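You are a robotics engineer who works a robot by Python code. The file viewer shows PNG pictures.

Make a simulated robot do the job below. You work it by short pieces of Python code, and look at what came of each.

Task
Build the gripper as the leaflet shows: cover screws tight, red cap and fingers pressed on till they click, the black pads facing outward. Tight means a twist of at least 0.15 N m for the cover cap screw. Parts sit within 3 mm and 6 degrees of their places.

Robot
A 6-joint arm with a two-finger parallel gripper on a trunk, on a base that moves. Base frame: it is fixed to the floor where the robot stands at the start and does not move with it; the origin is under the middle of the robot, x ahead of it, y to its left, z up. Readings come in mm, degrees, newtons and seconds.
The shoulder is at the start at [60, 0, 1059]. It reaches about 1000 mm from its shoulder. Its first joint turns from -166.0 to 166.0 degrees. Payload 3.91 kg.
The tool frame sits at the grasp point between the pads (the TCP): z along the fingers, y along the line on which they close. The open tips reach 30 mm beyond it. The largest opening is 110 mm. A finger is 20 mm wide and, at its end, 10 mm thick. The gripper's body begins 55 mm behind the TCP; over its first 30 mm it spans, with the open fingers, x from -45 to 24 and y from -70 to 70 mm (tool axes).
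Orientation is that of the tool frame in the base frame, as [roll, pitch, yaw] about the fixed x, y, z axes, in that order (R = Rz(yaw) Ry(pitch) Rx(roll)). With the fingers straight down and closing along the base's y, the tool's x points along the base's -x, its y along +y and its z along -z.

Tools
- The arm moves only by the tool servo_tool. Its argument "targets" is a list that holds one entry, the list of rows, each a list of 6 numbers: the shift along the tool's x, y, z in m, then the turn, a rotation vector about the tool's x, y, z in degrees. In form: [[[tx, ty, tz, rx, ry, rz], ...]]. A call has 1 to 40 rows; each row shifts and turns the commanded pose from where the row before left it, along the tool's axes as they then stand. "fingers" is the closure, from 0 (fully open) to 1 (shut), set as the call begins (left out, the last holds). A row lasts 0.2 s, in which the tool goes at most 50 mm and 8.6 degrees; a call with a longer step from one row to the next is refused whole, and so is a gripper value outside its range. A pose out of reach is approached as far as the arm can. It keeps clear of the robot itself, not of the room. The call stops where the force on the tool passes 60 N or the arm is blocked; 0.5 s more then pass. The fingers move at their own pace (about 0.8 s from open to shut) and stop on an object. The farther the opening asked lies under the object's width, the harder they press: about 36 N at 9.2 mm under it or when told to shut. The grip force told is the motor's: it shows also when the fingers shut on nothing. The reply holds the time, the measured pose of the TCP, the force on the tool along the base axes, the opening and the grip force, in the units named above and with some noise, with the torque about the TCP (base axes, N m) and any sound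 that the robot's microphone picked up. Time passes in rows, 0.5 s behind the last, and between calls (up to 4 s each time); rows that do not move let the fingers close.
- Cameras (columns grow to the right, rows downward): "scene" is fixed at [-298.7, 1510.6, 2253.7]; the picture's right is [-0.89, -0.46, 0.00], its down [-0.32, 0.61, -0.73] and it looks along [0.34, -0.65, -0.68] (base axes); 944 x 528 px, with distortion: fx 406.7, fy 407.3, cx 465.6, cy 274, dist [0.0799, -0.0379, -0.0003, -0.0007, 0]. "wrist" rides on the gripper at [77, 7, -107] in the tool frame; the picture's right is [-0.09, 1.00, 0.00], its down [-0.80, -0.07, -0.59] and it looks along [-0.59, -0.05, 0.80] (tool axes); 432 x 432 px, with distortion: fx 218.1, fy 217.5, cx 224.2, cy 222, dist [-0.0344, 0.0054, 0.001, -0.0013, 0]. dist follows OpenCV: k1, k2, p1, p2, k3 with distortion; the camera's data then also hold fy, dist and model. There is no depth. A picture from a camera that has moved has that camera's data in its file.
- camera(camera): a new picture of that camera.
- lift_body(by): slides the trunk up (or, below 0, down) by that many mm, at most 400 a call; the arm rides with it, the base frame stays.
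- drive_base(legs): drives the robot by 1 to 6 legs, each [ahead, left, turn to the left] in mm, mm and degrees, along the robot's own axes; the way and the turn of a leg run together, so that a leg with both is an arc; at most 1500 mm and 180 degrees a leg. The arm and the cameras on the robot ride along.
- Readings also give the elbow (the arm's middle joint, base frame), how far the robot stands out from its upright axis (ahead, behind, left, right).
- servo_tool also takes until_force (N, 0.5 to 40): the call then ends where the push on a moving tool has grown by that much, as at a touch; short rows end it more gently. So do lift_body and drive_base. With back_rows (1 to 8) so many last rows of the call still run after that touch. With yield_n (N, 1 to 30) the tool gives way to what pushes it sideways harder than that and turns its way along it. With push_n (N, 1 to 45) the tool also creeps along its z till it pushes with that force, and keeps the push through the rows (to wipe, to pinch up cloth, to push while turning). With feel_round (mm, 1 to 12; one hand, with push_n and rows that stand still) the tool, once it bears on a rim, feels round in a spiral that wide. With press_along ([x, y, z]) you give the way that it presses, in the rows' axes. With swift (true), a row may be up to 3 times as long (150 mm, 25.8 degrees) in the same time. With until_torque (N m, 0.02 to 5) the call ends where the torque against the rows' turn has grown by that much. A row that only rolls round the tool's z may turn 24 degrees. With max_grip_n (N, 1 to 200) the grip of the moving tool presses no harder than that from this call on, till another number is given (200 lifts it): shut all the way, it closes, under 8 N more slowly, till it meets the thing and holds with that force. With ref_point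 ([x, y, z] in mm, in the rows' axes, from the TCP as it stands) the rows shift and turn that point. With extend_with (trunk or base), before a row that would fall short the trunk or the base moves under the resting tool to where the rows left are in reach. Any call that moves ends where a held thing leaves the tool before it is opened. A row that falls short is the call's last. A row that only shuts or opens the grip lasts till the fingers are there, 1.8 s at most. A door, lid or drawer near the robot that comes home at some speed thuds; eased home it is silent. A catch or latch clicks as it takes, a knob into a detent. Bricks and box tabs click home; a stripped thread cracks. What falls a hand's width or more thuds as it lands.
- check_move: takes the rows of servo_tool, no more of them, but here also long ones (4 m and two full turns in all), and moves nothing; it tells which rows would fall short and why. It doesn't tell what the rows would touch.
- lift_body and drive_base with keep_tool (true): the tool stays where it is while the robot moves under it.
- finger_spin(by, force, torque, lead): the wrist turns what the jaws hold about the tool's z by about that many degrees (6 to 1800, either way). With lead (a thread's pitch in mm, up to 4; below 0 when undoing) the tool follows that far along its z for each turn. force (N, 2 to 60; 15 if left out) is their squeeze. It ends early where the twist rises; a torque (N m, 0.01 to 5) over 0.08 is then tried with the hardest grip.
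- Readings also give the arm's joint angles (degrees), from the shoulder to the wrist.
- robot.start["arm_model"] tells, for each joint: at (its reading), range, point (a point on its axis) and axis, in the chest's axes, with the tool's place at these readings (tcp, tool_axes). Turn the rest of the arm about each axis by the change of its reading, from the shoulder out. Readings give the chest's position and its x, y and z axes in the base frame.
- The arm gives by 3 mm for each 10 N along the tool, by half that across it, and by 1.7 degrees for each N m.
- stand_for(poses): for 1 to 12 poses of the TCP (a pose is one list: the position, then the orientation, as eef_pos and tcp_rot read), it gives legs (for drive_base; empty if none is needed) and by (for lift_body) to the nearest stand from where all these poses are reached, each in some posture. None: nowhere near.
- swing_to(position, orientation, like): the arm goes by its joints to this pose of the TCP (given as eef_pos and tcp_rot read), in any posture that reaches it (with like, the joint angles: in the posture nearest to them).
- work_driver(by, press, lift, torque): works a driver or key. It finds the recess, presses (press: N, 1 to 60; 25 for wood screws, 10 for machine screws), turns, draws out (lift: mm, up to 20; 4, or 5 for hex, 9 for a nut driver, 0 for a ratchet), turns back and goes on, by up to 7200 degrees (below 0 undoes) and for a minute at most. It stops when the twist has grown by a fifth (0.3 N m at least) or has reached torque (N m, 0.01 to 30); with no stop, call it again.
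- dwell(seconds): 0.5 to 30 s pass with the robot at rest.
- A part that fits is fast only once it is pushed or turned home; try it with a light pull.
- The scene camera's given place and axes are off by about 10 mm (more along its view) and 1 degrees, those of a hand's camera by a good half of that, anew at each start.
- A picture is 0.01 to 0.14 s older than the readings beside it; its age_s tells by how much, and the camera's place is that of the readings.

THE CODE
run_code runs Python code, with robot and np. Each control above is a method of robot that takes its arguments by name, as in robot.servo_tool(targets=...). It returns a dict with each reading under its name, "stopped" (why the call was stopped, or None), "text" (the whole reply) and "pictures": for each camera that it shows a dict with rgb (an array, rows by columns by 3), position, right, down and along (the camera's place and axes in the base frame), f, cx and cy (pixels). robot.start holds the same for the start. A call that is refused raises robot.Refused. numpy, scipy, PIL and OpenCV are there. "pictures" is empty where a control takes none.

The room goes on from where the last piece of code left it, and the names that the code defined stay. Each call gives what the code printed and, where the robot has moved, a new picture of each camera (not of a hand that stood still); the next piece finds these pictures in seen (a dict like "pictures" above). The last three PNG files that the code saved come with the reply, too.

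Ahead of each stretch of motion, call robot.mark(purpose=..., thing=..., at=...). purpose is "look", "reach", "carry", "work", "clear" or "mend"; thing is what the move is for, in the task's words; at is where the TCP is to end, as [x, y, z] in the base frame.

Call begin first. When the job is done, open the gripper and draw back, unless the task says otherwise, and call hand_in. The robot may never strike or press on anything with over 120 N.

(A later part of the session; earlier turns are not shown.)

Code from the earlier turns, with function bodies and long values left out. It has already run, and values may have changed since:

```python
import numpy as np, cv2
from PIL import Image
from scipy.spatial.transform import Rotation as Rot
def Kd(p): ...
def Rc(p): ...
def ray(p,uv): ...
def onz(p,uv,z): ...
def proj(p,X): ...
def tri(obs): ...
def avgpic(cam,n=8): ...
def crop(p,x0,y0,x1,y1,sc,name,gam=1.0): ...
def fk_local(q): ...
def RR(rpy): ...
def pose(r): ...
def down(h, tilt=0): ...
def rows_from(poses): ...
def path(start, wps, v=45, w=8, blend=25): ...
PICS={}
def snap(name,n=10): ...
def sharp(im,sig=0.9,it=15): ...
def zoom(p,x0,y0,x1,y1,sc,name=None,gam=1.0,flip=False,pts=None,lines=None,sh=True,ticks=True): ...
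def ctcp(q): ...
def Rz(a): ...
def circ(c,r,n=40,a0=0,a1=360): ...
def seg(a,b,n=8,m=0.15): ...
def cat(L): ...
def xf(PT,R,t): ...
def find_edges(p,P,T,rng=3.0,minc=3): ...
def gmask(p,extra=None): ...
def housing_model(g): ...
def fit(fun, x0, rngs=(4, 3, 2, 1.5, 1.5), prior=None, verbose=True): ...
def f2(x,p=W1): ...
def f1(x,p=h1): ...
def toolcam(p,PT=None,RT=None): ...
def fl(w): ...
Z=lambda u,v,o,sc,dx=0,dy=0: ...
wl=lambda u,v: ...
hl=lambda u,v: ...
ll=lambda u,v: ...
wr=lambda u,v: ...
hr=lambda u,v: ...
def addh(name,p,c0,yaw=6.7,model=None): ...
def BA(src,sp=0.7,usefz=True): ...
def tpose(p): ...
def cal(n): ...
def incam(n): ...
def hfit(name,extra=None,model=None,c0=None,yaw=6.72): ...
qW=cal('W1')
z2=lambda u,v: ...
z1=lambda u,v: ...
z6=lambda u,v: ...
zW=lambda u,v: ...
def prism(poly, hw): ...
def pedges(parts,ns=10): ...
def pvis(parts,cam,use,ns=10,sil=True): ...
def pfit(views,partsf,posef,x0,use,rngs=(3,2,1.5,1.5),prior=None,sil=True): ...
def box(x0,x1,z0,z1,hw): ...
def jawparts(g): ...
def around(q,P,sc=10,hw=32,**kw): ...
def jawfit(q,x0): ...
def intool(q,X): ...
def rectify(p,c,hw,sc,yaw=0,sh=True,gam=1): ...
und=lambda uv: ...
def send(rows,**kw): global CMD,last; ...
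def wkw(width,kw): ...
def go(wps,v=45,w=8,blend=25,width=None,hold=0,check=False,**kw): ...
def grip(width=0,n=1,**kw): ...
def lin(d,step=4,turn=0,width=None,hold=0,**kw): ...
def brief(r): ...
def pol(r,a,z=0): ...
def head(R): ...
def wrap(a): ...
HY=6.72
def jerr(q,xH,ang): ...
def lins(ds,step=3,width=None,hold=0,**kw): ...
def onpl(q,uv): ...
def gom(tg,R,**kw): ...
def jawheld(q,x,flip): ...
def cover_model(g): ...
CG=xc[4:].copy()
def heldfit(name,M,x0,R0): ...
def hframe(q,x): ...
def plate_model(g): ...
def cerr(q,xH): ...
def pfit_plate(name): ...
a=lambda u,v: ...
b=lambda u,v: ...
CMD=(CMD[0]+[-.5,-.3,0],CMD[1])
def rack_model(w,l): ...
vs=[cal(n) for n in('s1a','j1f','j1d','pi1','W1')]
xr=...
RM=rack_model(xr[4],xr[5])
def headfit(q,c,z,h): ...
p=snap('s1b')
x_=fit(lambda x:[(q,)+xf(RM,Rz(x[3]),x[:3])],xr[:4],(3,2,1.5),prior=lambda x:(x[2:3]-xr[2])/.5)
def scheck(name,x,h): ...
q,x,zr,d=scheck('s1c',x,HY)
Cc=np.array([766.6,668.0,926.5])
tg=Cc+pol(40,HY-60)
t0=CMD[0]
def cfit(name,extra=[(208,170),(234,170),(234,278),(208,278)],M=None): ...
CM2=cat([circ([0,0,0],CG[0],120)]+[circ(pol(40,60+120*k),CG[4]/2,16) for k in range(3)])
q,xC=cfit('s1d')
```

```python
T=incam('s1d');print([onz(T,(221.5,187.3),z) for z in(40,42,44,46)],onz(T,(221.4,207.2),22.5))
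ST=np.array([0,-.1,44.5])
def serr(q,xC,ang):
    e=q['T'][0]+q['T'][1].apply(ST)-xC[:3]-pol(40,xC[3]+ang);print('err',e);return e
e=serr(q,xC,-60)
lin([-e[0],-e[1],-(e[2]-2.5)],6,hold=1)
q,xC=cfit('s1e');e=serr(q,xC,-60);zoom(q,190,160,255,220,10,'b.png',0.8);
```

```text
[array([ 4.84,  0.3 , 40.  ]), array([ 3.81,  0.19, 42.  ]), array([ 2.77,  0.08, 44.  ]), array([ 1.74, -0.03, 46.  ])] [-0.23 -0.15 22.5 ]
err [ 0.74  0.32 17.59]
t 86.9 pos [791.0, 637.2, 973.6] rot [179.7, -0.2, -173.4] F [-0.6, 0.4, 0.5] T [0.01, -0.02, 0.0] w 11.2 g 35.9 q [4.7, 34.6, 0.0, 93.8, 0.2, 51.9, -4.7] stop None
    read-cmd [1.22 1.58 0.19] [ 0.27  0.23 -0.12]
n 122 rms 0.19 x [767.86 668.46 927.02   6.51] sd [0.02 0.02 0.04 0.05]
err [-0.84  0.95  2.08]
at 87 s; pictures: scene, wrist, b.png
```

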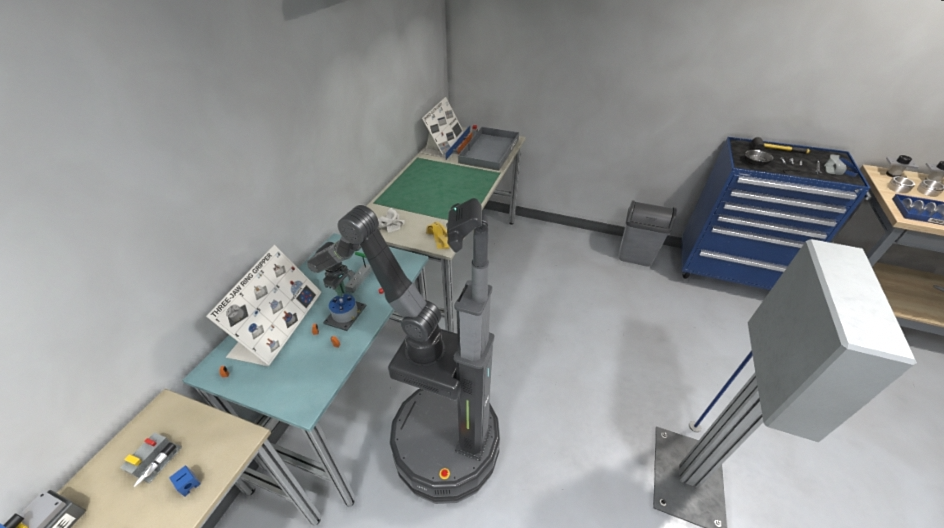

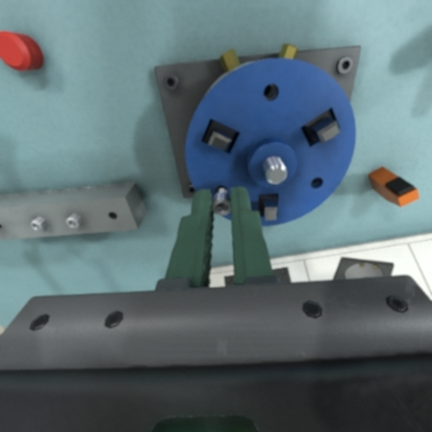

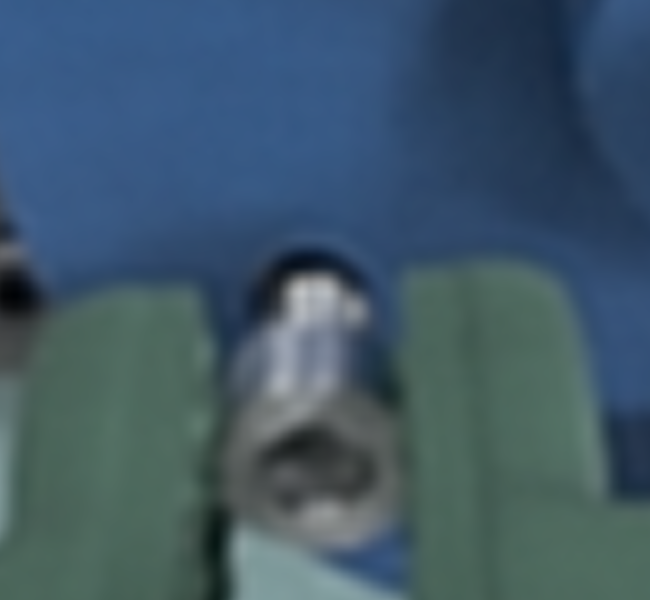

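```python
ST=np.array([-.1,-.1,42.5])
lins([[.6,-.45,-1.5],[0,0,-12]],1.5,until_force=4)
q,xC=cfit('s1f');e=serr(q,xC,-60);zoom(q,190,160,255,220,10,'b.png',0.8);
```

```text
t 89.4 pos [791.1, 636.0, 963.3] rot [179.6, -0.2, -173.4] F [0.6, 1.8, -1.5] T [0.04, 0.04, 0.05] w 11.2 g 36.4 q [4.9, 35.7, 0.0, 94.1, 0.3, 50.4, -5.0] stop stopped in row 10: the force on the tool changed by as much as was asked; the commanded pose now lies on the row's line, as far along as the tool got
    read-cmd [0.87 0.72 0.01] [ 0.37  0.25 -0.12]
n 123 rms 0.17 x [767.61 668.12 927.2    6.45] sd [0.02 0.02 0.04 0.04]
err [-0.36  0.18 -6.4 ]
at 89 s; pictures: scene, wrist, b.png
```

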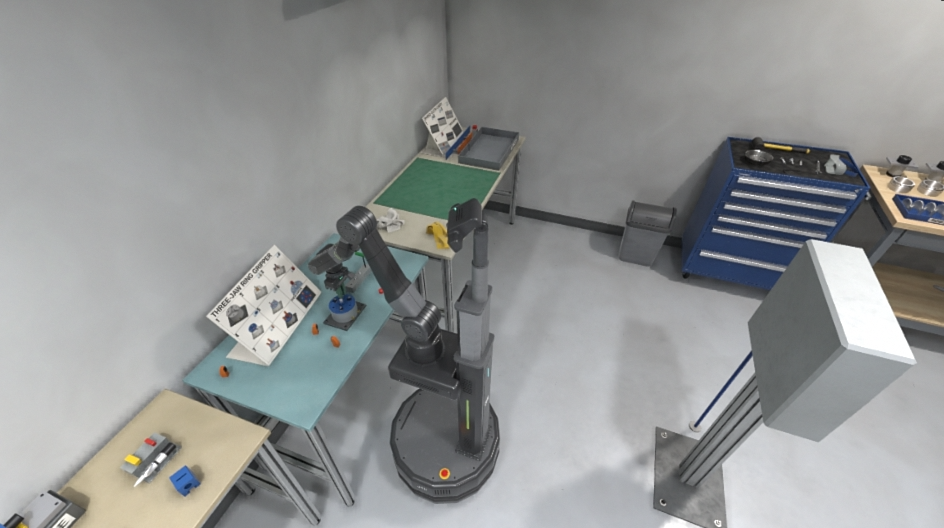

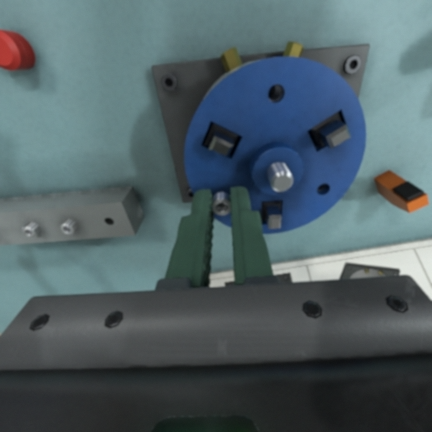

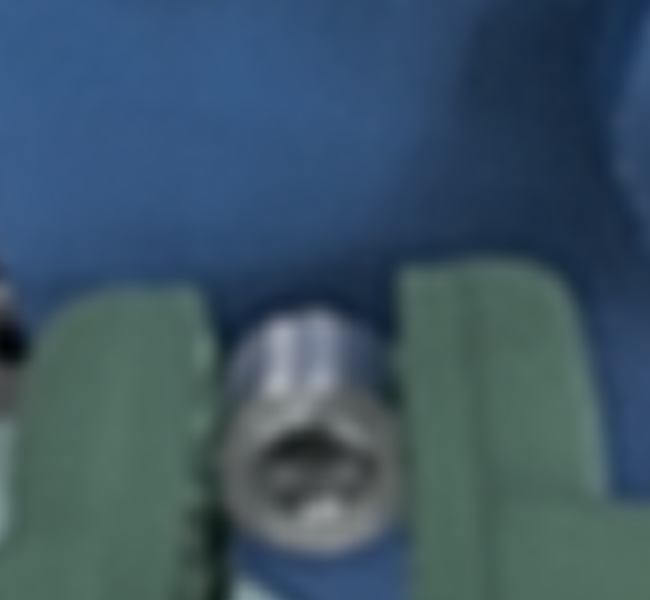

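```python
robot.mark(purpose="work",thing="first cover screw",at=[791,636,958])
last=robot.finger_spin(by=1080,lead=1.0,torque=0.3,force=20);print(last['text'])
q,xC=cfit('s1g');zoom(q,180,160,265,230,10,'b.png',0.8);print(intool(q,xC[:3]+pol(40,xC[3]-60)))
```

```text
t: 133.5
eef_pos: [791.0, 635.9, 960.1]
tcp_rot: [179.8, -0.2, -174.3]
ft_force: [0.0, 0.4, -0.6]
mean force: [-0.07, 0.08, -0.5]
wrist_torque: [0.02, -0.02, -0.02]
width: 19.9
finger_force: 0.0
joint angles: [4.8, 36.1, 0.0, 94.1, 0.2, 49.9, -3.8]
elbow: [546.1, 692.3, 1435.2]
trunk travel left (down, up): [-474.0, 66.0]
robot x, y, heading: [272.5, 679.9, 6.9]
stands out: [564.0, 280.0, 280.0, 280.0]
chest position: [274.2, 678.1, 1058.4]
chest axes: [[0.993, 0.118, -0.0011], [-0.118, 0.993, 0.0002], [0.0012, -0.0001, 1.0]]
fingers rolled: 1080.0
strokes: 8
n 119 rms 0.17 x [766.22 668.11 927.34   6.68] sd [0.01 0.02 0.03 0.04]
[ 0.76  0.1  32.76]
at 134 s; pictures: scene, wrist, b.png
```

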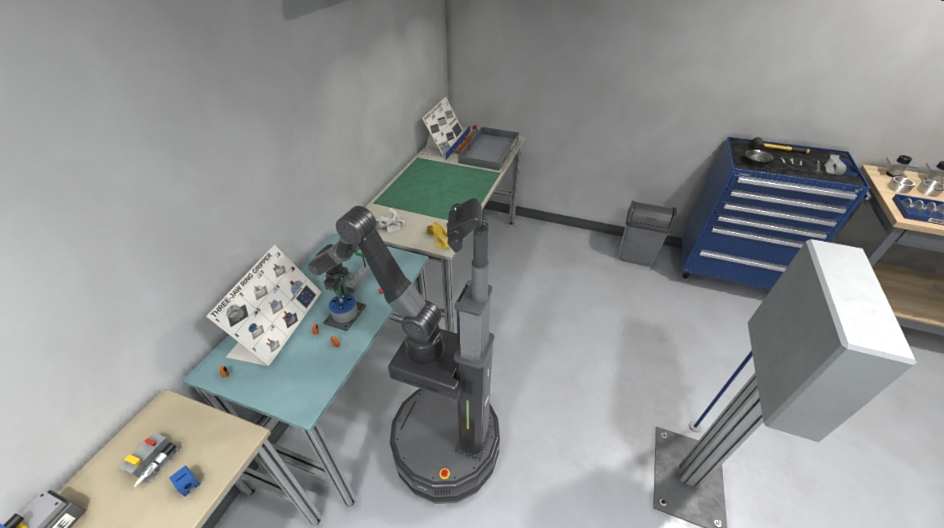

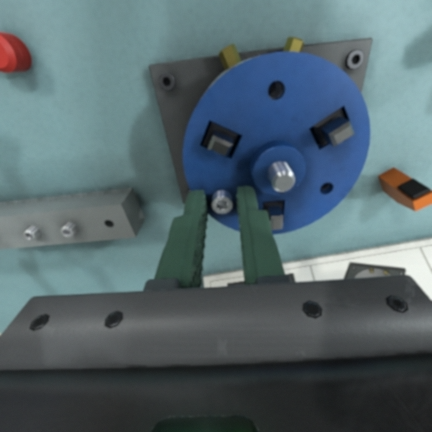

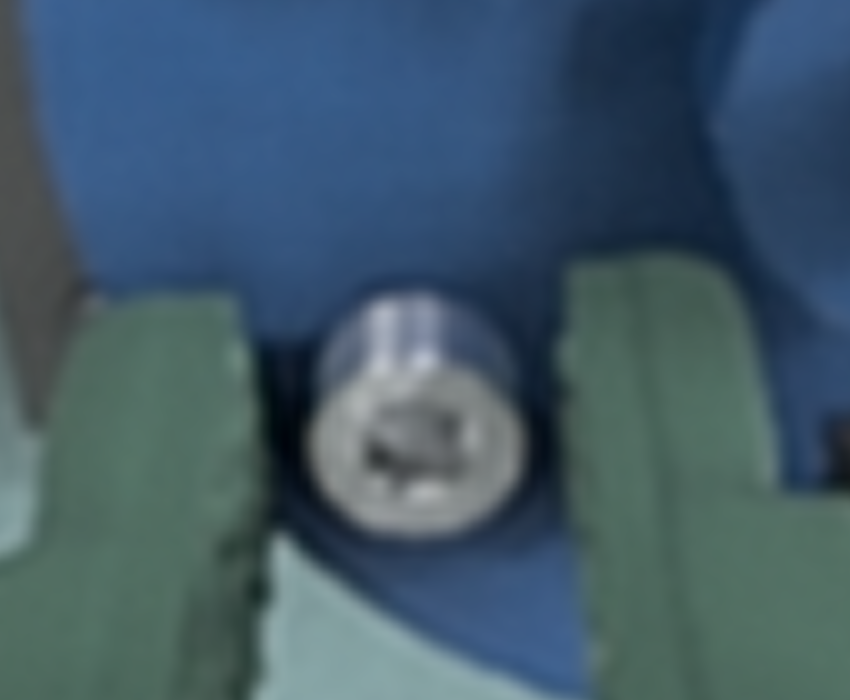

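```python
def headz(q,xC,ang,z0=9):
    c=xC[:3]+pol(40,xC[3]+ang);v=c-q['position'];h=np.degrees(np.arctan2(v[1],v[0]));n=pol(1,h+90)
    x=fit(lambda x:[(q,)+cat([circ(c+n*x[1]+[0,0,x[0]+7.5],x[2],16,h-85,h+85),circ(c+n*x[1]+[0,0,x[0]],x[2],8,h+140,h+220)])],[z0-8,0,6.5],(2.5,1.5),verbose=False);print('gap,side,r',x);return x
headz(q,xC,-60)
last=robot.finger_spin(by=1080,lead=0.7,torque=0.3,force=20);brief(last)
q,xC=cfit('s1h');zoom(q,180,160,265,230,10,'b.png',0.8);print(intool(q,xC[:3]+pol(40,xC[3]-60)));headz(q,xC,-60)
```

```text
gap,side,r [1.  0.  6.5]
t 161.6 pos [790.8, 637.2, 959.5] rot [179.7, -0.3, -138.5] F [0.0, 0.5, -0.3] T [-0.01, 0.0, -0.06] w 19.9 g 0.2 q [4.7, 36.1, 0.0, 94.0, 0.1, 50.3, -39.5] stop the twist at the wrist rose to the torque asked for
    mean force : [-0.07, -0.02, -0.64]
    fingers rolled : 370.0
    strokes : 6
n 114 rms 0.28 x [766.47 667.82 926.49   6.38] sd [0.04 0.07 0.1  0.1 ]
[ 1.32 -0.95 33.02]
gap,side,r [1.  0.  6.5]
at 162 s; pictures: scene, wrist, b.png
```

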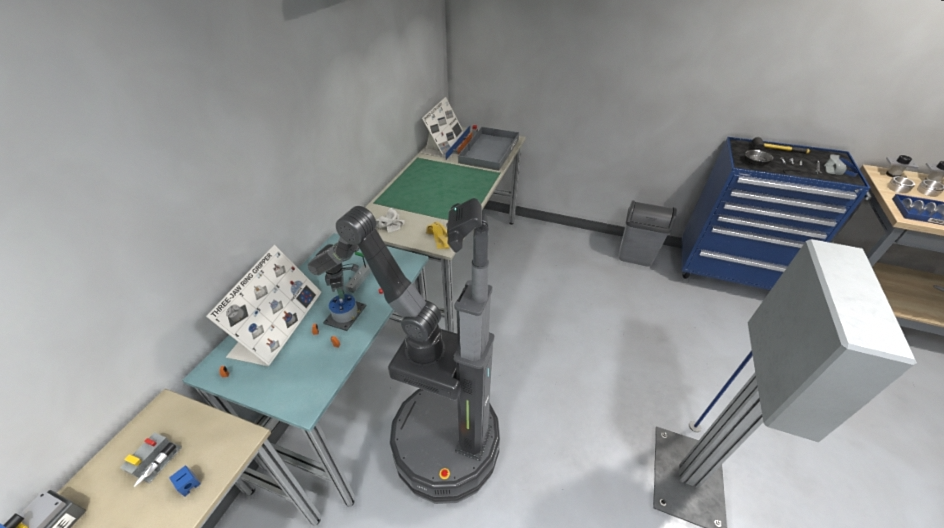

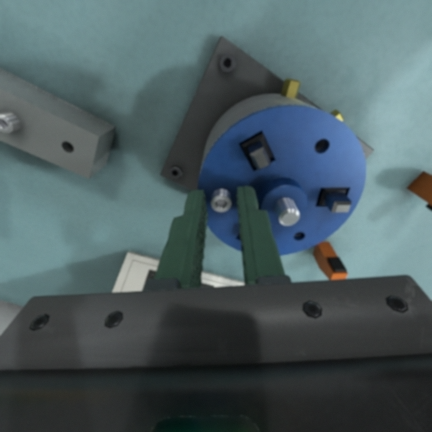

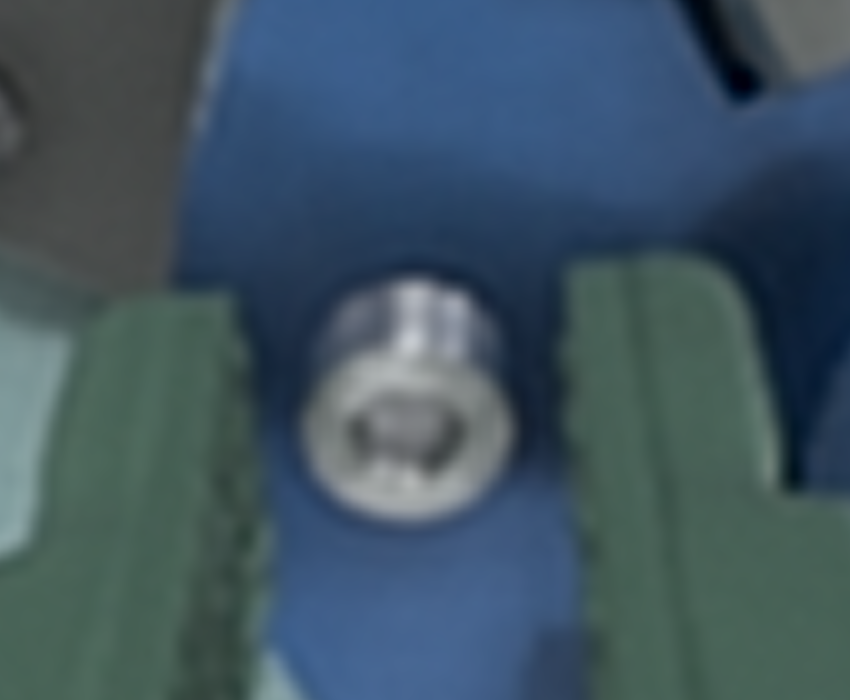

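```python
for n in('s1g','s1h'):
    gmask(PICS[n]);q=cal(n);xC=fit(lambda x:[(q,)+xf(CM2,Rz(x[3]),x[:3])],list(Cc)+[6.6],verbose=False);g_=headz(q,xC,-60)
def resync(dz=None):
    global CMD
    t,R=pose(last);CMD=(np.r_[CMD[0][:2],t[2]],down(head(R)))
resync();CMD=(CMD[0]+[.5,.3,0],CMD[1])
if abs(g_[0])<.8:
    s2=np.array([851.5,461.1,0])+pol(25,96.7)
    t0=CMD[0];wp=[(t0+[0,0,35],CMD[1]),([835,530,985],down(15)),([s2[0],s2[1],938],down(HY))]
    robot.mark(purpose="reach",thing="second cover screw",at=[float(s2[0]),float(s2[1]),916.5])
    go(wp,blend=18)
    q,x,zr,d=scheck('s2a',s2,HY)
    zoom(q,180,150,260,230,8,'a.png',0.8,pts=circ([x[0],x[1],zr+7.5],6.5,20)[0]);
```

```text
gap,side,r [ 1.42 -0.08  6.81]
gap,side,r [ 0.09 -0.12  6.8 ]
t 164.0 pos [849.3, 487.4, 937.8] rot [180.0, -0.3, -173.2] F [-0.3, 0.0, 0.1] T [-0.01, 0.0, 0.01] w 19.9 g 0.1 q [21.0, 46.9, 0.0, 77.6, 0.0, 55.7, -20.9] stop None
    read-cmd [ 0.72  1.47 -0.2 ] [-0.04  0.3   0.08]
n 23 rms 0.13 x [848.88 486.57   6.59] sd [0.04 0.05 0.03]
in tool [ 0.17 -0.84 53.8 ]
at 164 s; pictures: scene, wrist, a.png
```

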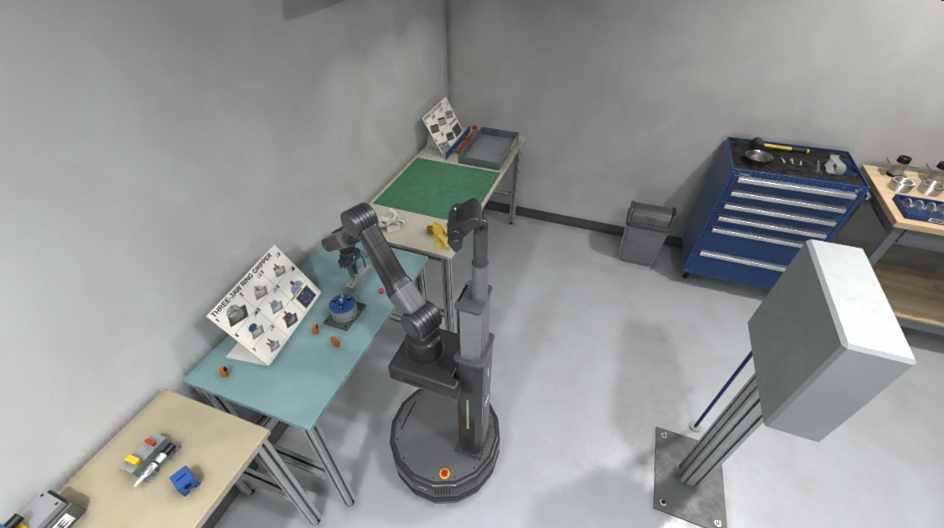

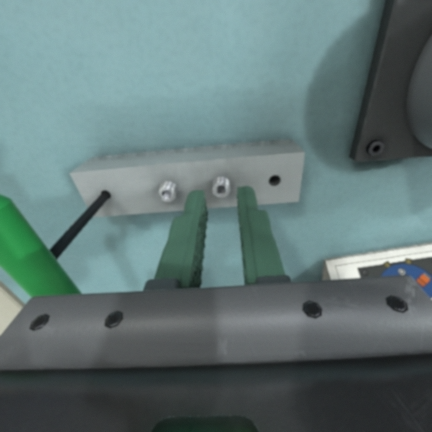

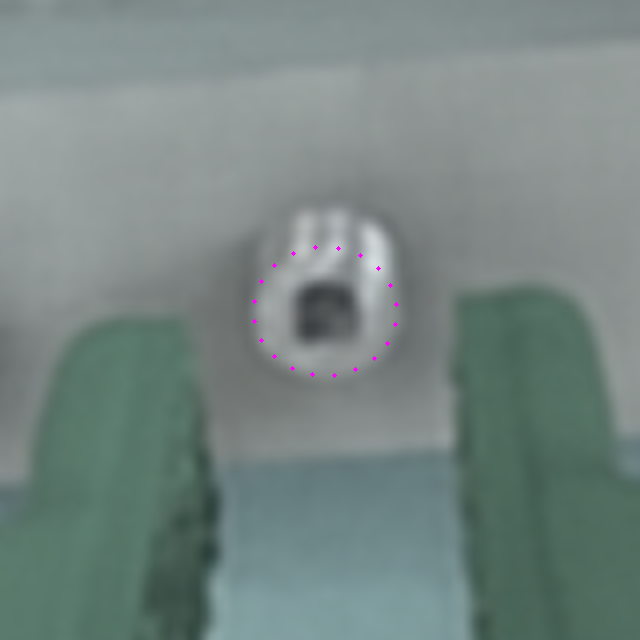

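```python
qs2=q
lin([-.2,-.3,-21.8],8)
q,x,zr,d=scheck('s2b',x,HY)
if abs(d[0])<1.1 and abs(d[1])<1.6 and d[2]<33:
    grip();q,x,zr,d=scheck('s2c',x,HY)
zoom(q,180,160,260,240,8,'a.png',0.8,pts=circ([x[0],x[1],zr+7.5],6.5,20)[0]);
for z in(950,960,970):print(onz(qs2,(25,255),z),onz(qW,(62.5,185),z))
```

```text
t 165.0 pos [849.3, 486.5, 916.1] rot [179.9, -0.4, -173.2] F [-0.5, -0.7, 0.2] T [0.02, -0.04, 0.02] w 19.9 g 0.0 q [21.0, 48.9, 0.0, 78.2, 0.0, 53.2, -21.0] stop None
    read-cmd [ 0.92  0.87 -0.1 ] [0.05 0.41 0.08]
n 23 rms 0.17 x [849.07 486.53   6.62] sd [0.04 0.05 0.03]
in tool [-0.01 -0.03 32.05]
t 166.0 pos [848.9, 486.2, 916.6] rot [179.8, -0.4, -173.2] F [-0.2, -0.4, 0.1] T [-0.03, 0.0, -0.02] w 10.3 g 35.4 q [21.1, 48.9, 0.0, 78.1, 0.0, 53.4, -21.0] stop None
    mean force : [-0.16, -0.33, 0.2]
    read-cmd [0.52 0.57 0.4 ] [0.15 0.42 0.08]
n 8 rms 0.10 x [848.83 486.3    6.51] sd [0.08 0.18 0.09]
in tool [-0.2  -0.01 32.63]
[860.71 381.53 950.  ] [863.75 386.63 950.  ]
[850.4  394.13 960.  ] [858.52 394.71 960.  ]
[840.1  406.73 970.  ] [853.28 402.79 970.  ]
at 166 s; pictures: scene, wrist, a.png
```

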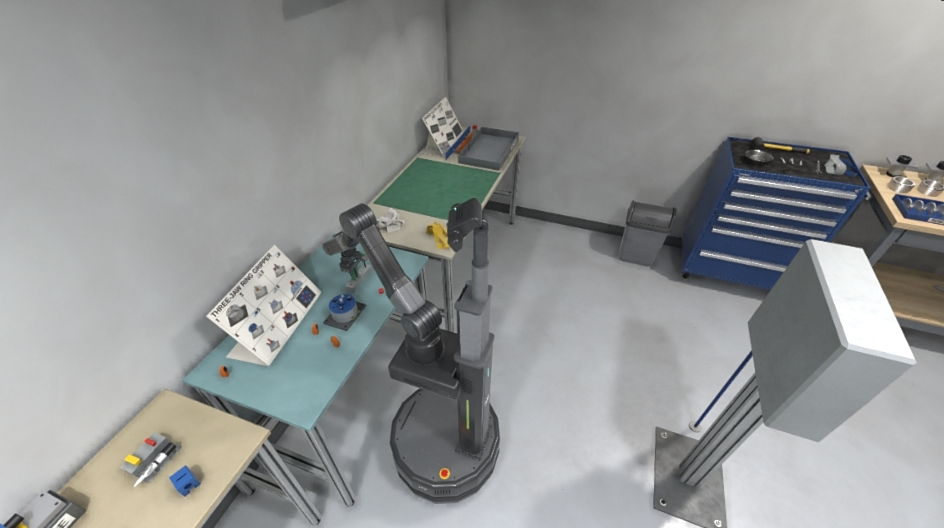

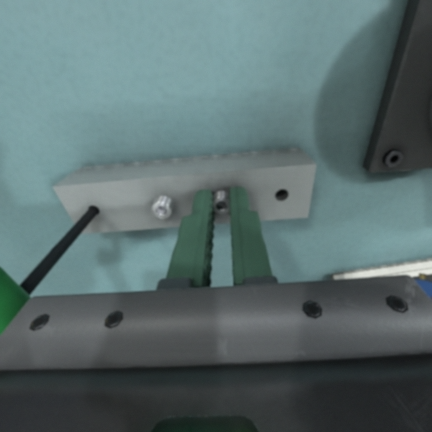

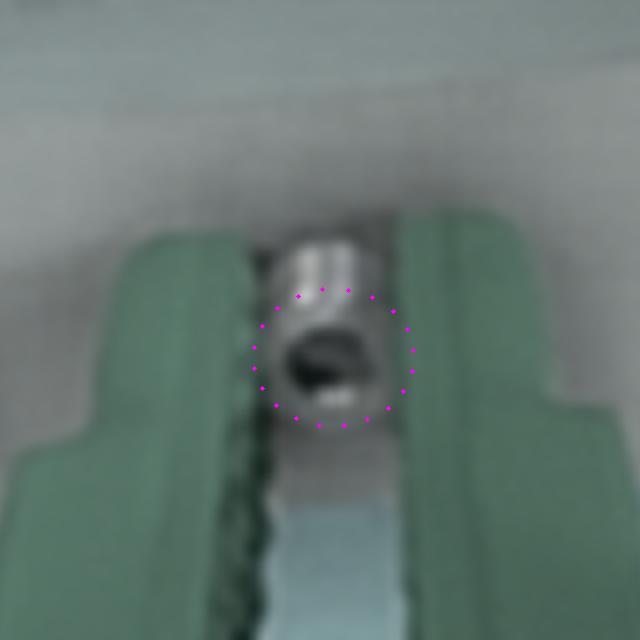

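```python
CMD=(CMD[0]+[.5,.5,0],CMD[1])
ST=np.array([-.2,-.1,44.6]);Cc=np.array([767.0,668.0,926.6])
tg=Cc+pol(40,6.5+60)
robot.mark(purpose="carry",thing="second cover screw",at=[float(tg[0]),float(tg[1]),965])
t0=CMD[0]
go([(t0+[0,0,50],CMD[1]),([825,560,1005],down(HY)),(tg+[3,-8,76],down(HY)),(tg+[0,0,49.5],down(HY))],v=35,blend=16,hold=1)
SM=[(214,187),(229,187),(234,215),(208,215)]
q,xC=cfit('s2d',SM);e=serr(q,xC,60);zoom(q,190,160,255,220,10,'b.png',0.8,pts=circ(q['T'][0]+q['T'][1].apply(ST),4,16)[0]);
```

```text
t 169.2 pos [784.5, 704.3, 977.9] rot [179.9, -0.4, -173.2] F [0.7, 0.2, -0.5] T [0.03, 0.0, 0.0] w 10.3 g 35.7 q [-4.0, 33.3, 0.0, 94.8, 0.2, 52.2, 3.9] stop None
    read-cmd [ 1.55 -0.38  1.8 ] [0.05 0.41 0.08]
n 122 rms 0.21 x [767.44 667.28 925.8    6.94] sd [0.02 0.03 0.06 0.08]
err [1.24 0.22 7.5 ]
at 169 s; pictures: scene, wrist, b.png
```

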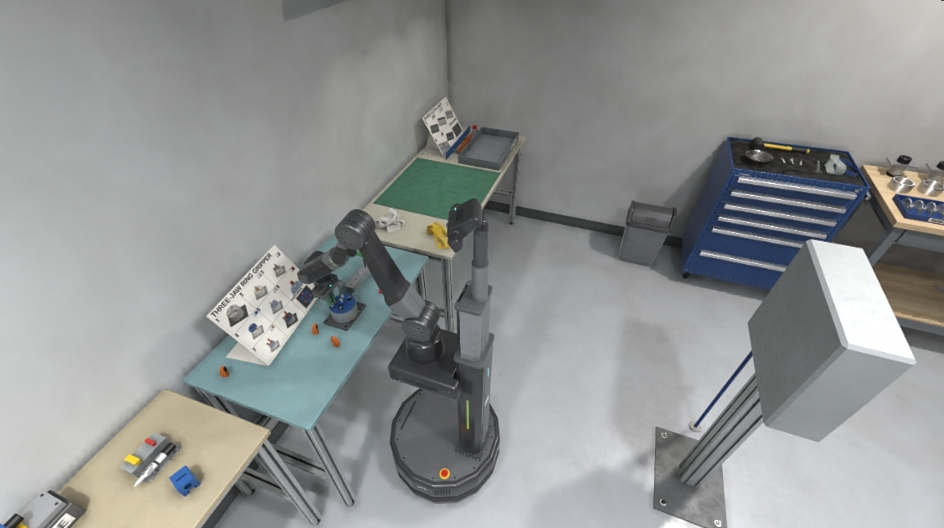

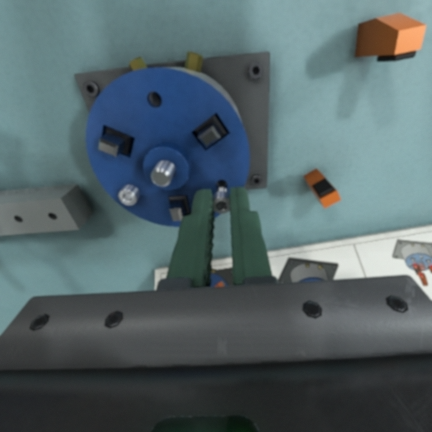

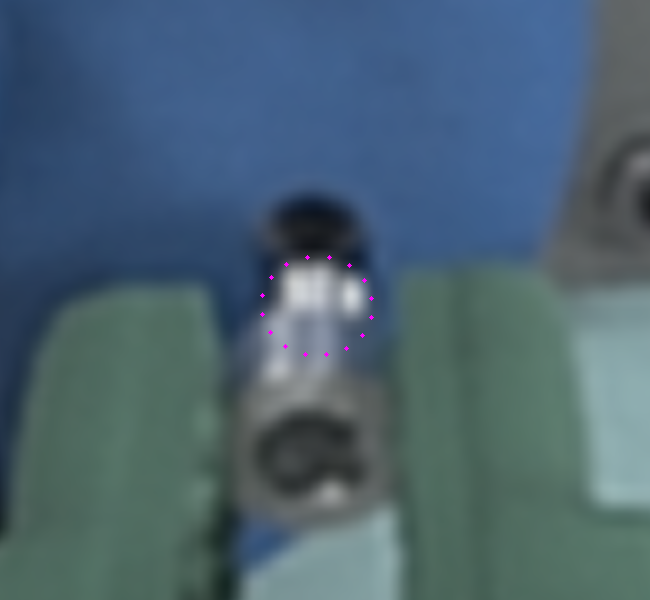

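```python
lins([[-1.0,-.1,-4],[0,0,-13]],2,until_force=4)
q,xC=cfit('s2e',SM);e=serr(q,xC,60);zoom(q,190,160,255,220,10,'b.png',0.8);
```

```text
t 171.6 pos [782.4, 704.2, 964.5] rot [179.9, -0.4, -173.2] F [-0.4, 0.2, -0.5] T [0.01, 0.05, 0.0] w 10.3 g 36.6 q [-4.0, 34.7, 0.0, 95.7, 0.2, 50.0, 3.9] stop stopped in row 9: the force on the tool changed by as much as was asked; the commanded pose now lies on the row's line, as far along as the tool got
    read-cmd [ 0.13 -0.41 -0.01] [0.05 0.41 0.08]
n 115 rms 0.19 x [766.54 667.64 926.63   6.98] sd [0.02 0.03 0.05 0.07]
err [ 0.08 -0.29 -6.73]
at 172 s; pictures: scene, wrist, b.png
```

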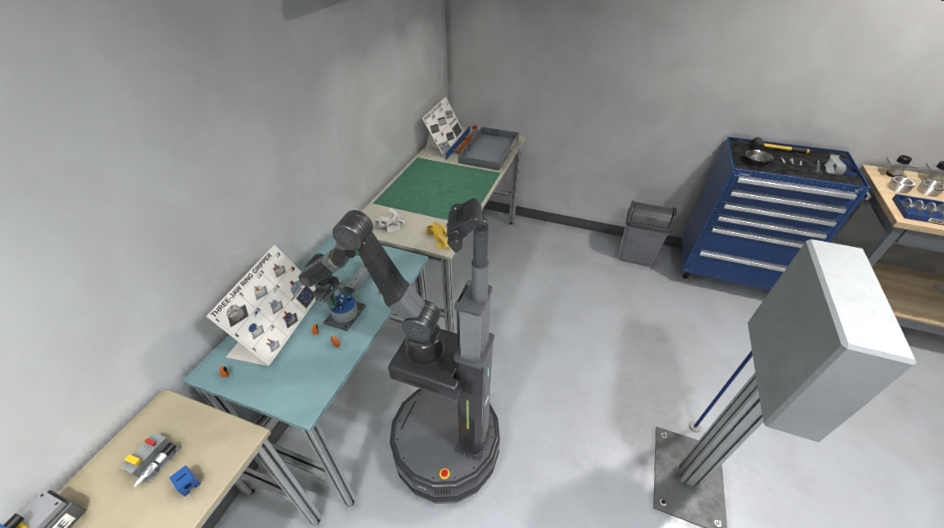

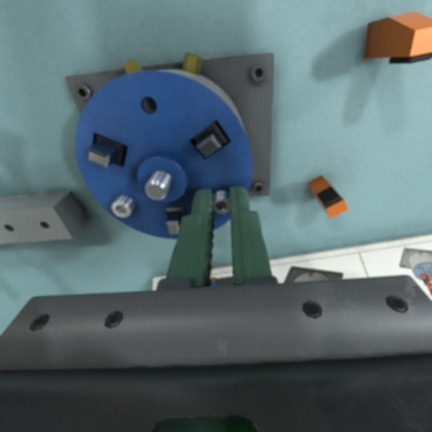

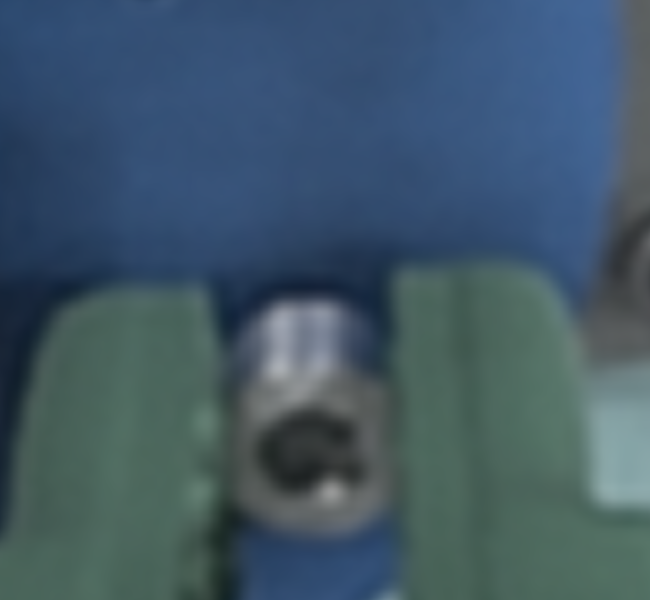

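```python
robot.mark(purpose="work",thing="second cover screw",at=[782.5,704.5,959.5])
last=robot.finger_spin(by=1800,lead=1.25,torque=0.3,force=20);brief(last)
q,xC=cfit('s2f',None);zoom(q,180,160,265,230,8,'b.png',0.8);print(intool(q,xC[:3]+pol(40,xC[3]+60)));g_=headz(q,xC,60)
```

```text
t 230.9 pos [782.4, 703.3, 959.6] rot [-179.1, 0.1, 45.3] F [-0.5, -0.1, 0.6] T [-0.01, 0.0, 0.0] w 18.7 g 0.1 q [-3.7, 35.2, 0.0, 95.6, 1.0, 49.7, 144.5] stop None
    mean force : [-0.16, 0.27, 0.13]
    fingers rolled : 1580.0
    strokes : 10
n 101 rms 0.34 x [768.49 669.9  928.04   8.  ] sd [0.07 0.11 0.17 0.16]
[ 3.4  -1.32 31.58]
gap,side,r [2.   1.71 6.34]
at 231 s; pictures: scene, wrist, b.png
```

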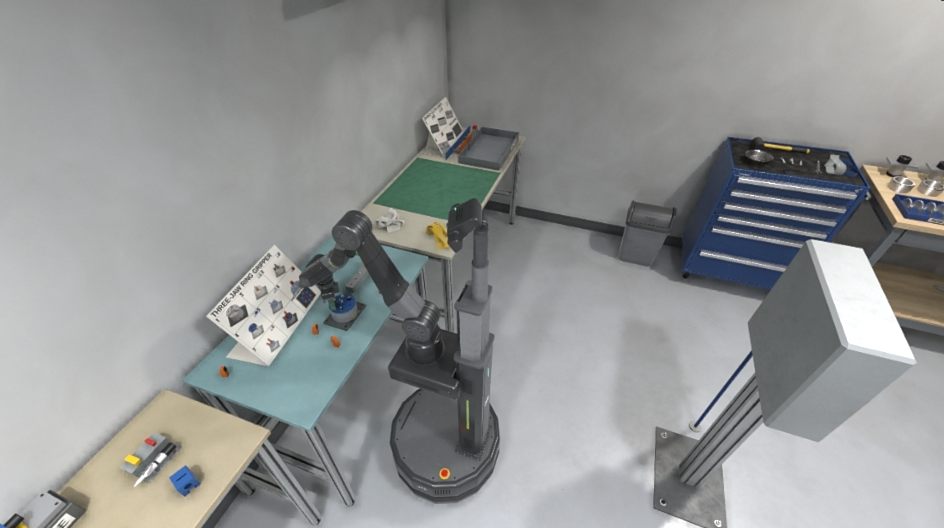

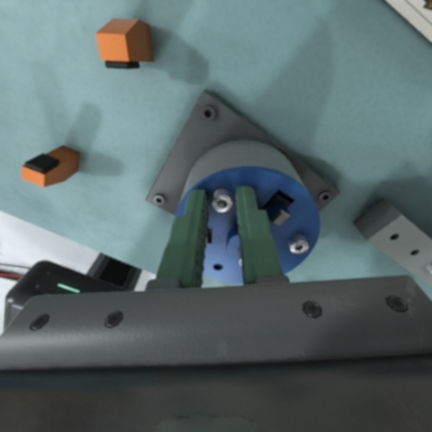

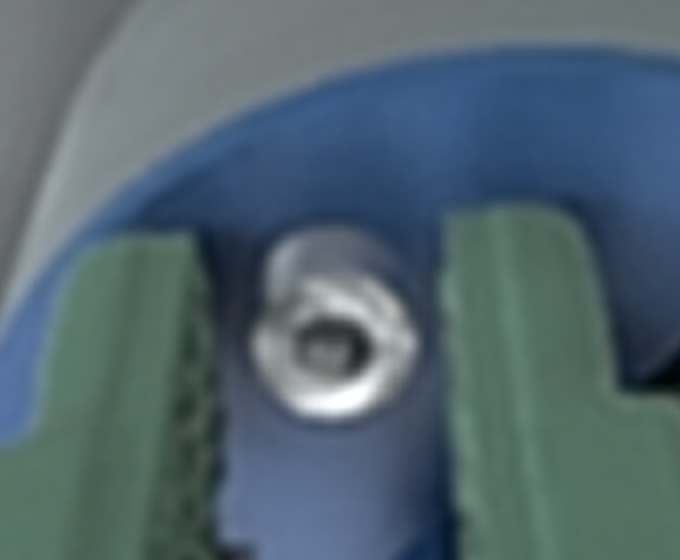

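```python
def cmodel(q,holes):
    P,T=circ([0,0,0],CG[0],120);c=Rz(-HY).apply(q['position']-Cc);out=((c[:2]-P[:,:2])*P[:,:2]).sum(1)>0;P[out,2]=-6
    return cat([(P,T)]+[circ(pol(40,a),CG[4]/2,16) for a in holes])
def cfit(name,extra=None,holes=(180,),new=True):
    p=snap(name) if new else PICS[name];gmask(p,extra);q=cal(name);M=cmodel(q,holes)
    return q,fit(lambda x:[(q,)+xf(M,Rz(x[3]),x[:3])],list(Cc)+[6.7],prior=lambda x:(x[3:]-6.7)/.1)
q,xC=cfit('s2f',new=False);headz(q,xC,60);headz(q,xC,-60)
last=robot.finger_spin(by=540,lead=0.7,torque=0.3,force=20);brief(last)
q,xC=cfit('s2g',None);zoom(q,180,160,265,230,8,'b.png',0.8);print(intool(q,xC[:3]+pol(40,xC[3]+60)));g_=headz(q,xC,60)
```

```text
n 84 rms 0.22 x [766.89 667.16 925.95   6.7 ] sd [0.03 0.06 0.09 0.07]
gap,side,r [ 0.01 -0.27  6.62]
gap,side,r [-0.1   0.3   6.69]
t 258.1 pos [783.3, 704.7, 961.6] rot [179.7, 0.9, -78.5] F [-0.4, 0.8, 0.8] T [-0.02, -0.01, 0.02] w 19.9 g 0.1 q [-3.6, 35.0, 0.0, 95.5, 1.0, 49.8, -91.8] stop it turns too hard, or the strokes slip, at about 0.22 N m
    mean force : [-0.27, 0.58, -0.62]
    fingers rolled : 233.0
    strokes : 5
n 120 rms 0.13 x [767.28 668.55 926.16   6.71] sd [0.01 0.01 0.03 0.04]
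[-0.1  -0.13 35.45]
gap,side,r [ 0.29 -0.1   6.68]
at 258 s; pictures: scene, wrist, b.png
```

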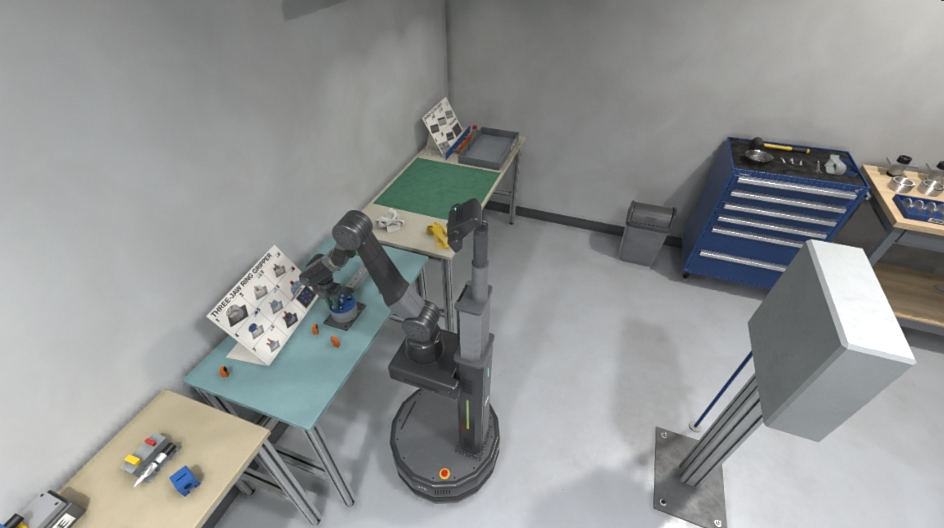

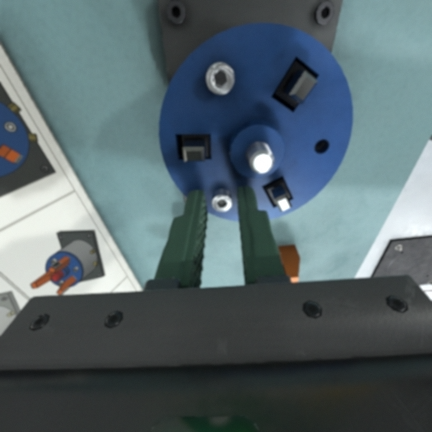

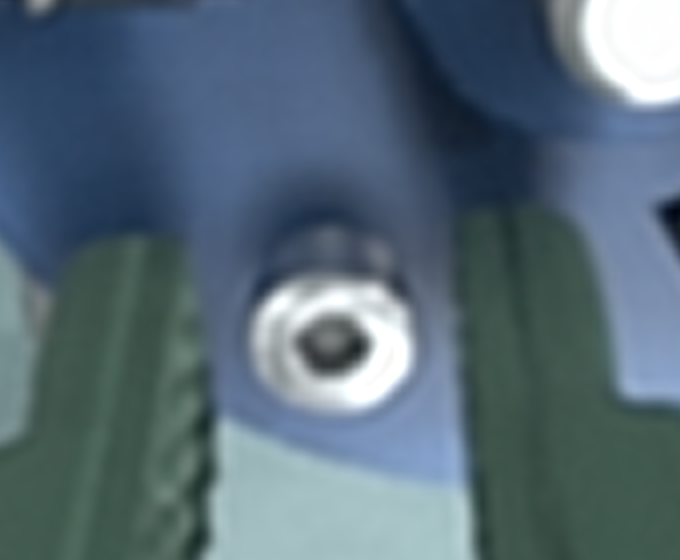

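```python
t,R=pose(last);CMD=(t,R)
go([(t+[0,0,-3.3],down(head(R)))],v=5,blend=1)
grip(0,max_grip_n=200)
q,xC=cfit('s2h',None);print(intool(q,xC[:3]+pol(40,xC[3]+60)))
def twist(tq=.3,n=14,st=3):
    global CMD
    r=send([[0,0,0,0,0,float(st)]]*n,until_torque=tq);CMD=(CMD[0],down(head(pose(last)[1])));return r
twist()
q,xC=cfit('s2i',None)
Image.fromarray(np.hstack([rectify(cal(n),xC[:3]+pol(40,xC[3]+60,8),10,25) for n in('s2g','s2h','s2i')])).save('a.png')
```

```text
t 258.7 pos [782.9, 703.3, 958.3] rot [179.8, 0.4, -78.5] F [-0.6, 0.5, 0.6] T [-0.02, -0.01, -0.03] w 19.9 g 0.1 q [-3.8, 35.3, 0.0, 95.8, 0.4, 49.2, -91.2] stop None
    read-cmd [-0.4 -1.4 -0. ] [0.35 0.28 0.  ]
t 259.5 pos [783.3, 705.1, 957.3] rot [179.9, 0.1, -78.3] F [0.4, 1.1, 2.3] T [0.01, -0.03, 0.11] w 11.0 g 35.9 q [-3.9, 35.1, 0.0, 96.0, 0.1, 48.8, -91.1] stop None
    mean force : [0.04, 0.12, 0.71]
    read-cmd [ 0.   0.4 -1. ] [0.08 0.12 0.2 ]
n 121 rms 0.13 x [767.37 668.8  924.42   6.67] sd [0.01 0.01 0.03 0.04]
[-0.38 -0.05 32.88]
t 263.2 pos [782.1, 702.1, 958.2] rot [179.9, 0.0, -120.5] F [-2.1, -0.1, 2.5] T [0.02, -0.06, -0.05] w 11.4 g 36.0 q [-3.8, 35.0, 0.0, 96.2, 0.2, 48.7, -48.9] stop None
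    read-cmd [-1.2 -2.6 -0.1] [ 0.05  0.09 -0.  ]
n 120 rms 0.14 x [766.9  666.33 925.05   6.64] sd [0.01 0.01 0.03 0.03]
at 263 s; pictures: scene, wrist, a.png
```

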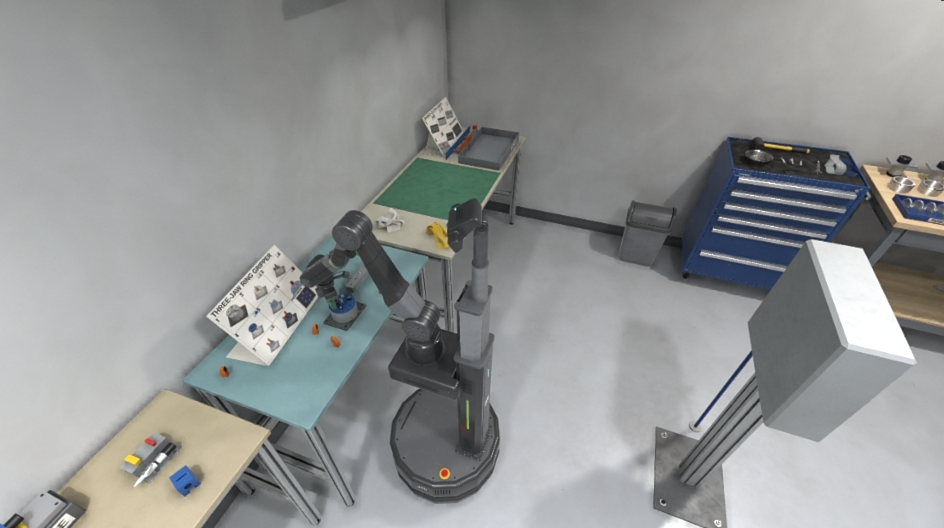

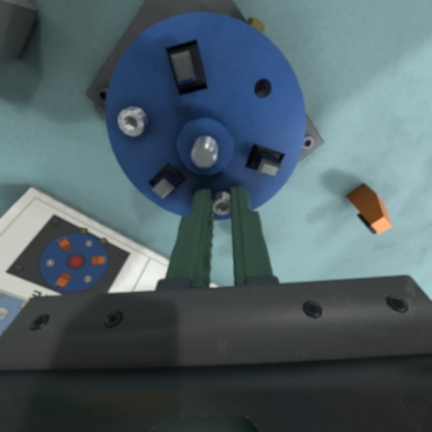

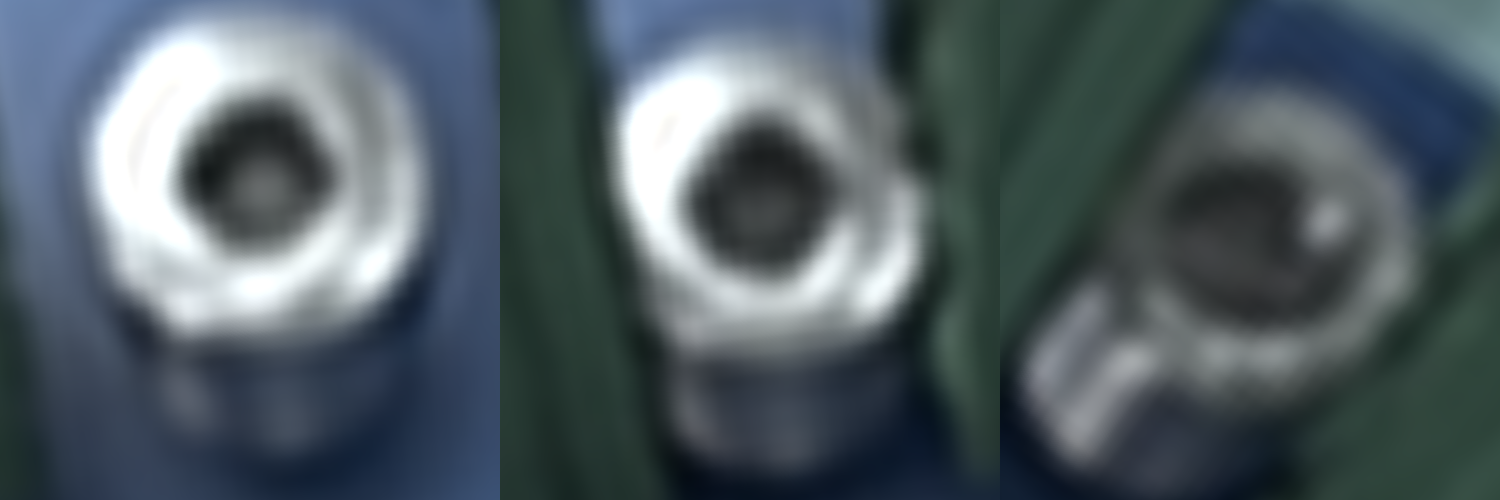

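```python
last=robot.finger_spin(by=180,lead=1.25,torque=0.28,force=40);brief(last)
q,xC=cfit('s2j',None);zoom(q,180,160,265,230,8,'b.png',0.8);print(intool(q,xC[:3]+pol(40,xC[3]+60)));g_=headz(q,xC,60)
```

```text
t 269.7 pos [780.8, 704.0, 959.6] rot [179.6, -0.4, -137.0] F [-0.8, -0.8, -0.1] T [-0.01, -0.01, 0.01] w 19.4 g 0.0 q [-3.9, 35.1, 0.0, 96.0, 0.1, 49.4, -32.5] stop the twist at the wrist rose to the torque asked for
    mean force : [0.32, 0.02, -0.32]
    fingers rolled : 15.0
    strokes : 2
n 115 rms 0.16 x [766.15 668.   926.04   6.57] sd [0.01 0.01 0.03 0.04]
[-1.65 -0.58 33.54]
gap,side,r [ 0.27 -0.01  6.73]
at 270 s; pictures: scene, wrist, b.png
```

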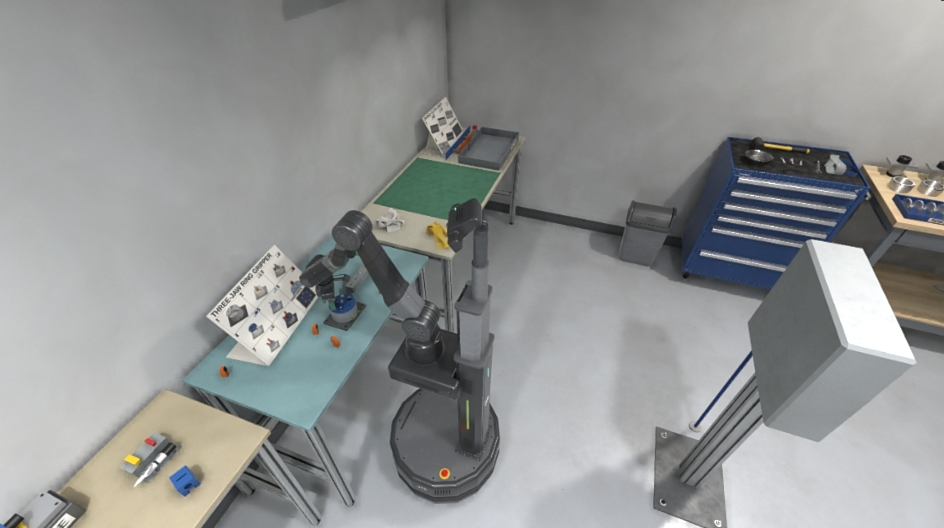

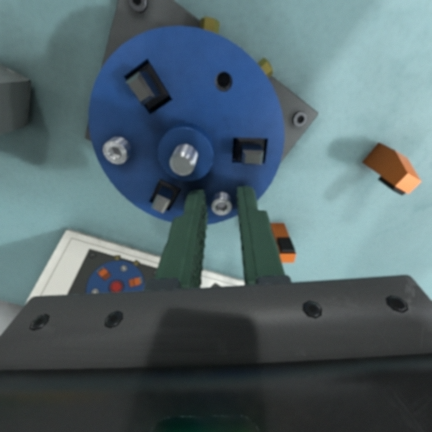

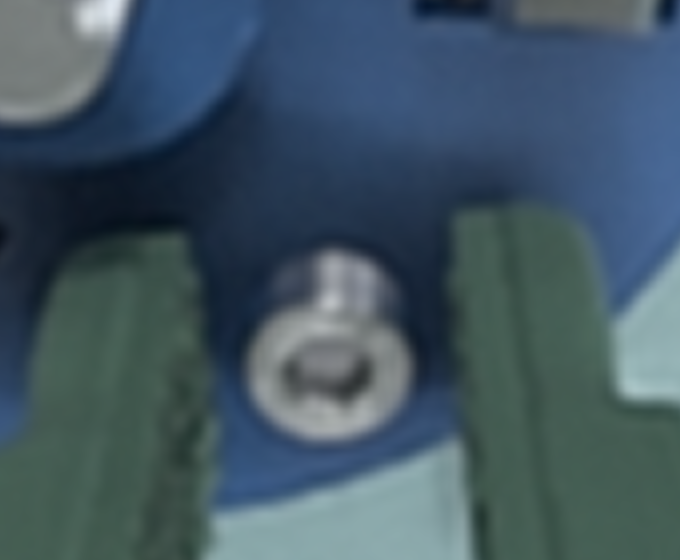

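```python
t,R=pose(last);CMD=(np.array([782.0,703.8,958.8]),Rot.concatenate([R,down(head(R))]).mean())
s3=np.array([851.6,461.3,0])+pol(-15,96.7)
t0=CMD[0];wp=[(t0+[0,0,42],CMD[1]),([835,520,995],down(93)),([s3[0],s3[1],945],down(96.7))]
robot.mark(purpose="reach",thing="third cover screw",at=[float(s3[0]),float(s3[1]),916.5])
go(wp,blend=18)
p=snap('s3a');q=cal('s3a');x=headfit(q,s3,884.5,96.7);print(intool(q,[x[0],x[1],884.5]))
zoom(q,180,140,260,220,8,'a.png',0.8,pts=circ([x[0],x[1],892],6.5,20)[0]);
```

```text
t 273.1 pos [852.3, 447.0, 943.9] rot [180.0, -0.2, -83.4] F [-0.2, -1.1, -0.4] T [0.02, 0.01, 0.02] w 19.4 g 0.1 q [24.8, 48.2, 0.0, 73.7, -0.2, 58.0, -114.6] stop None
    read-cmd [-1.05  0.6  -1.1 ] [-0.2  -0.02 -0.1 ]
n 21 rms 0.31 x [852.76 446.1    6.85] sd [0.12 0.1  0.08]
[ 0.72 -0.38 59.4 ]
at 273 s; pictures: scene, wrist, a.png
```

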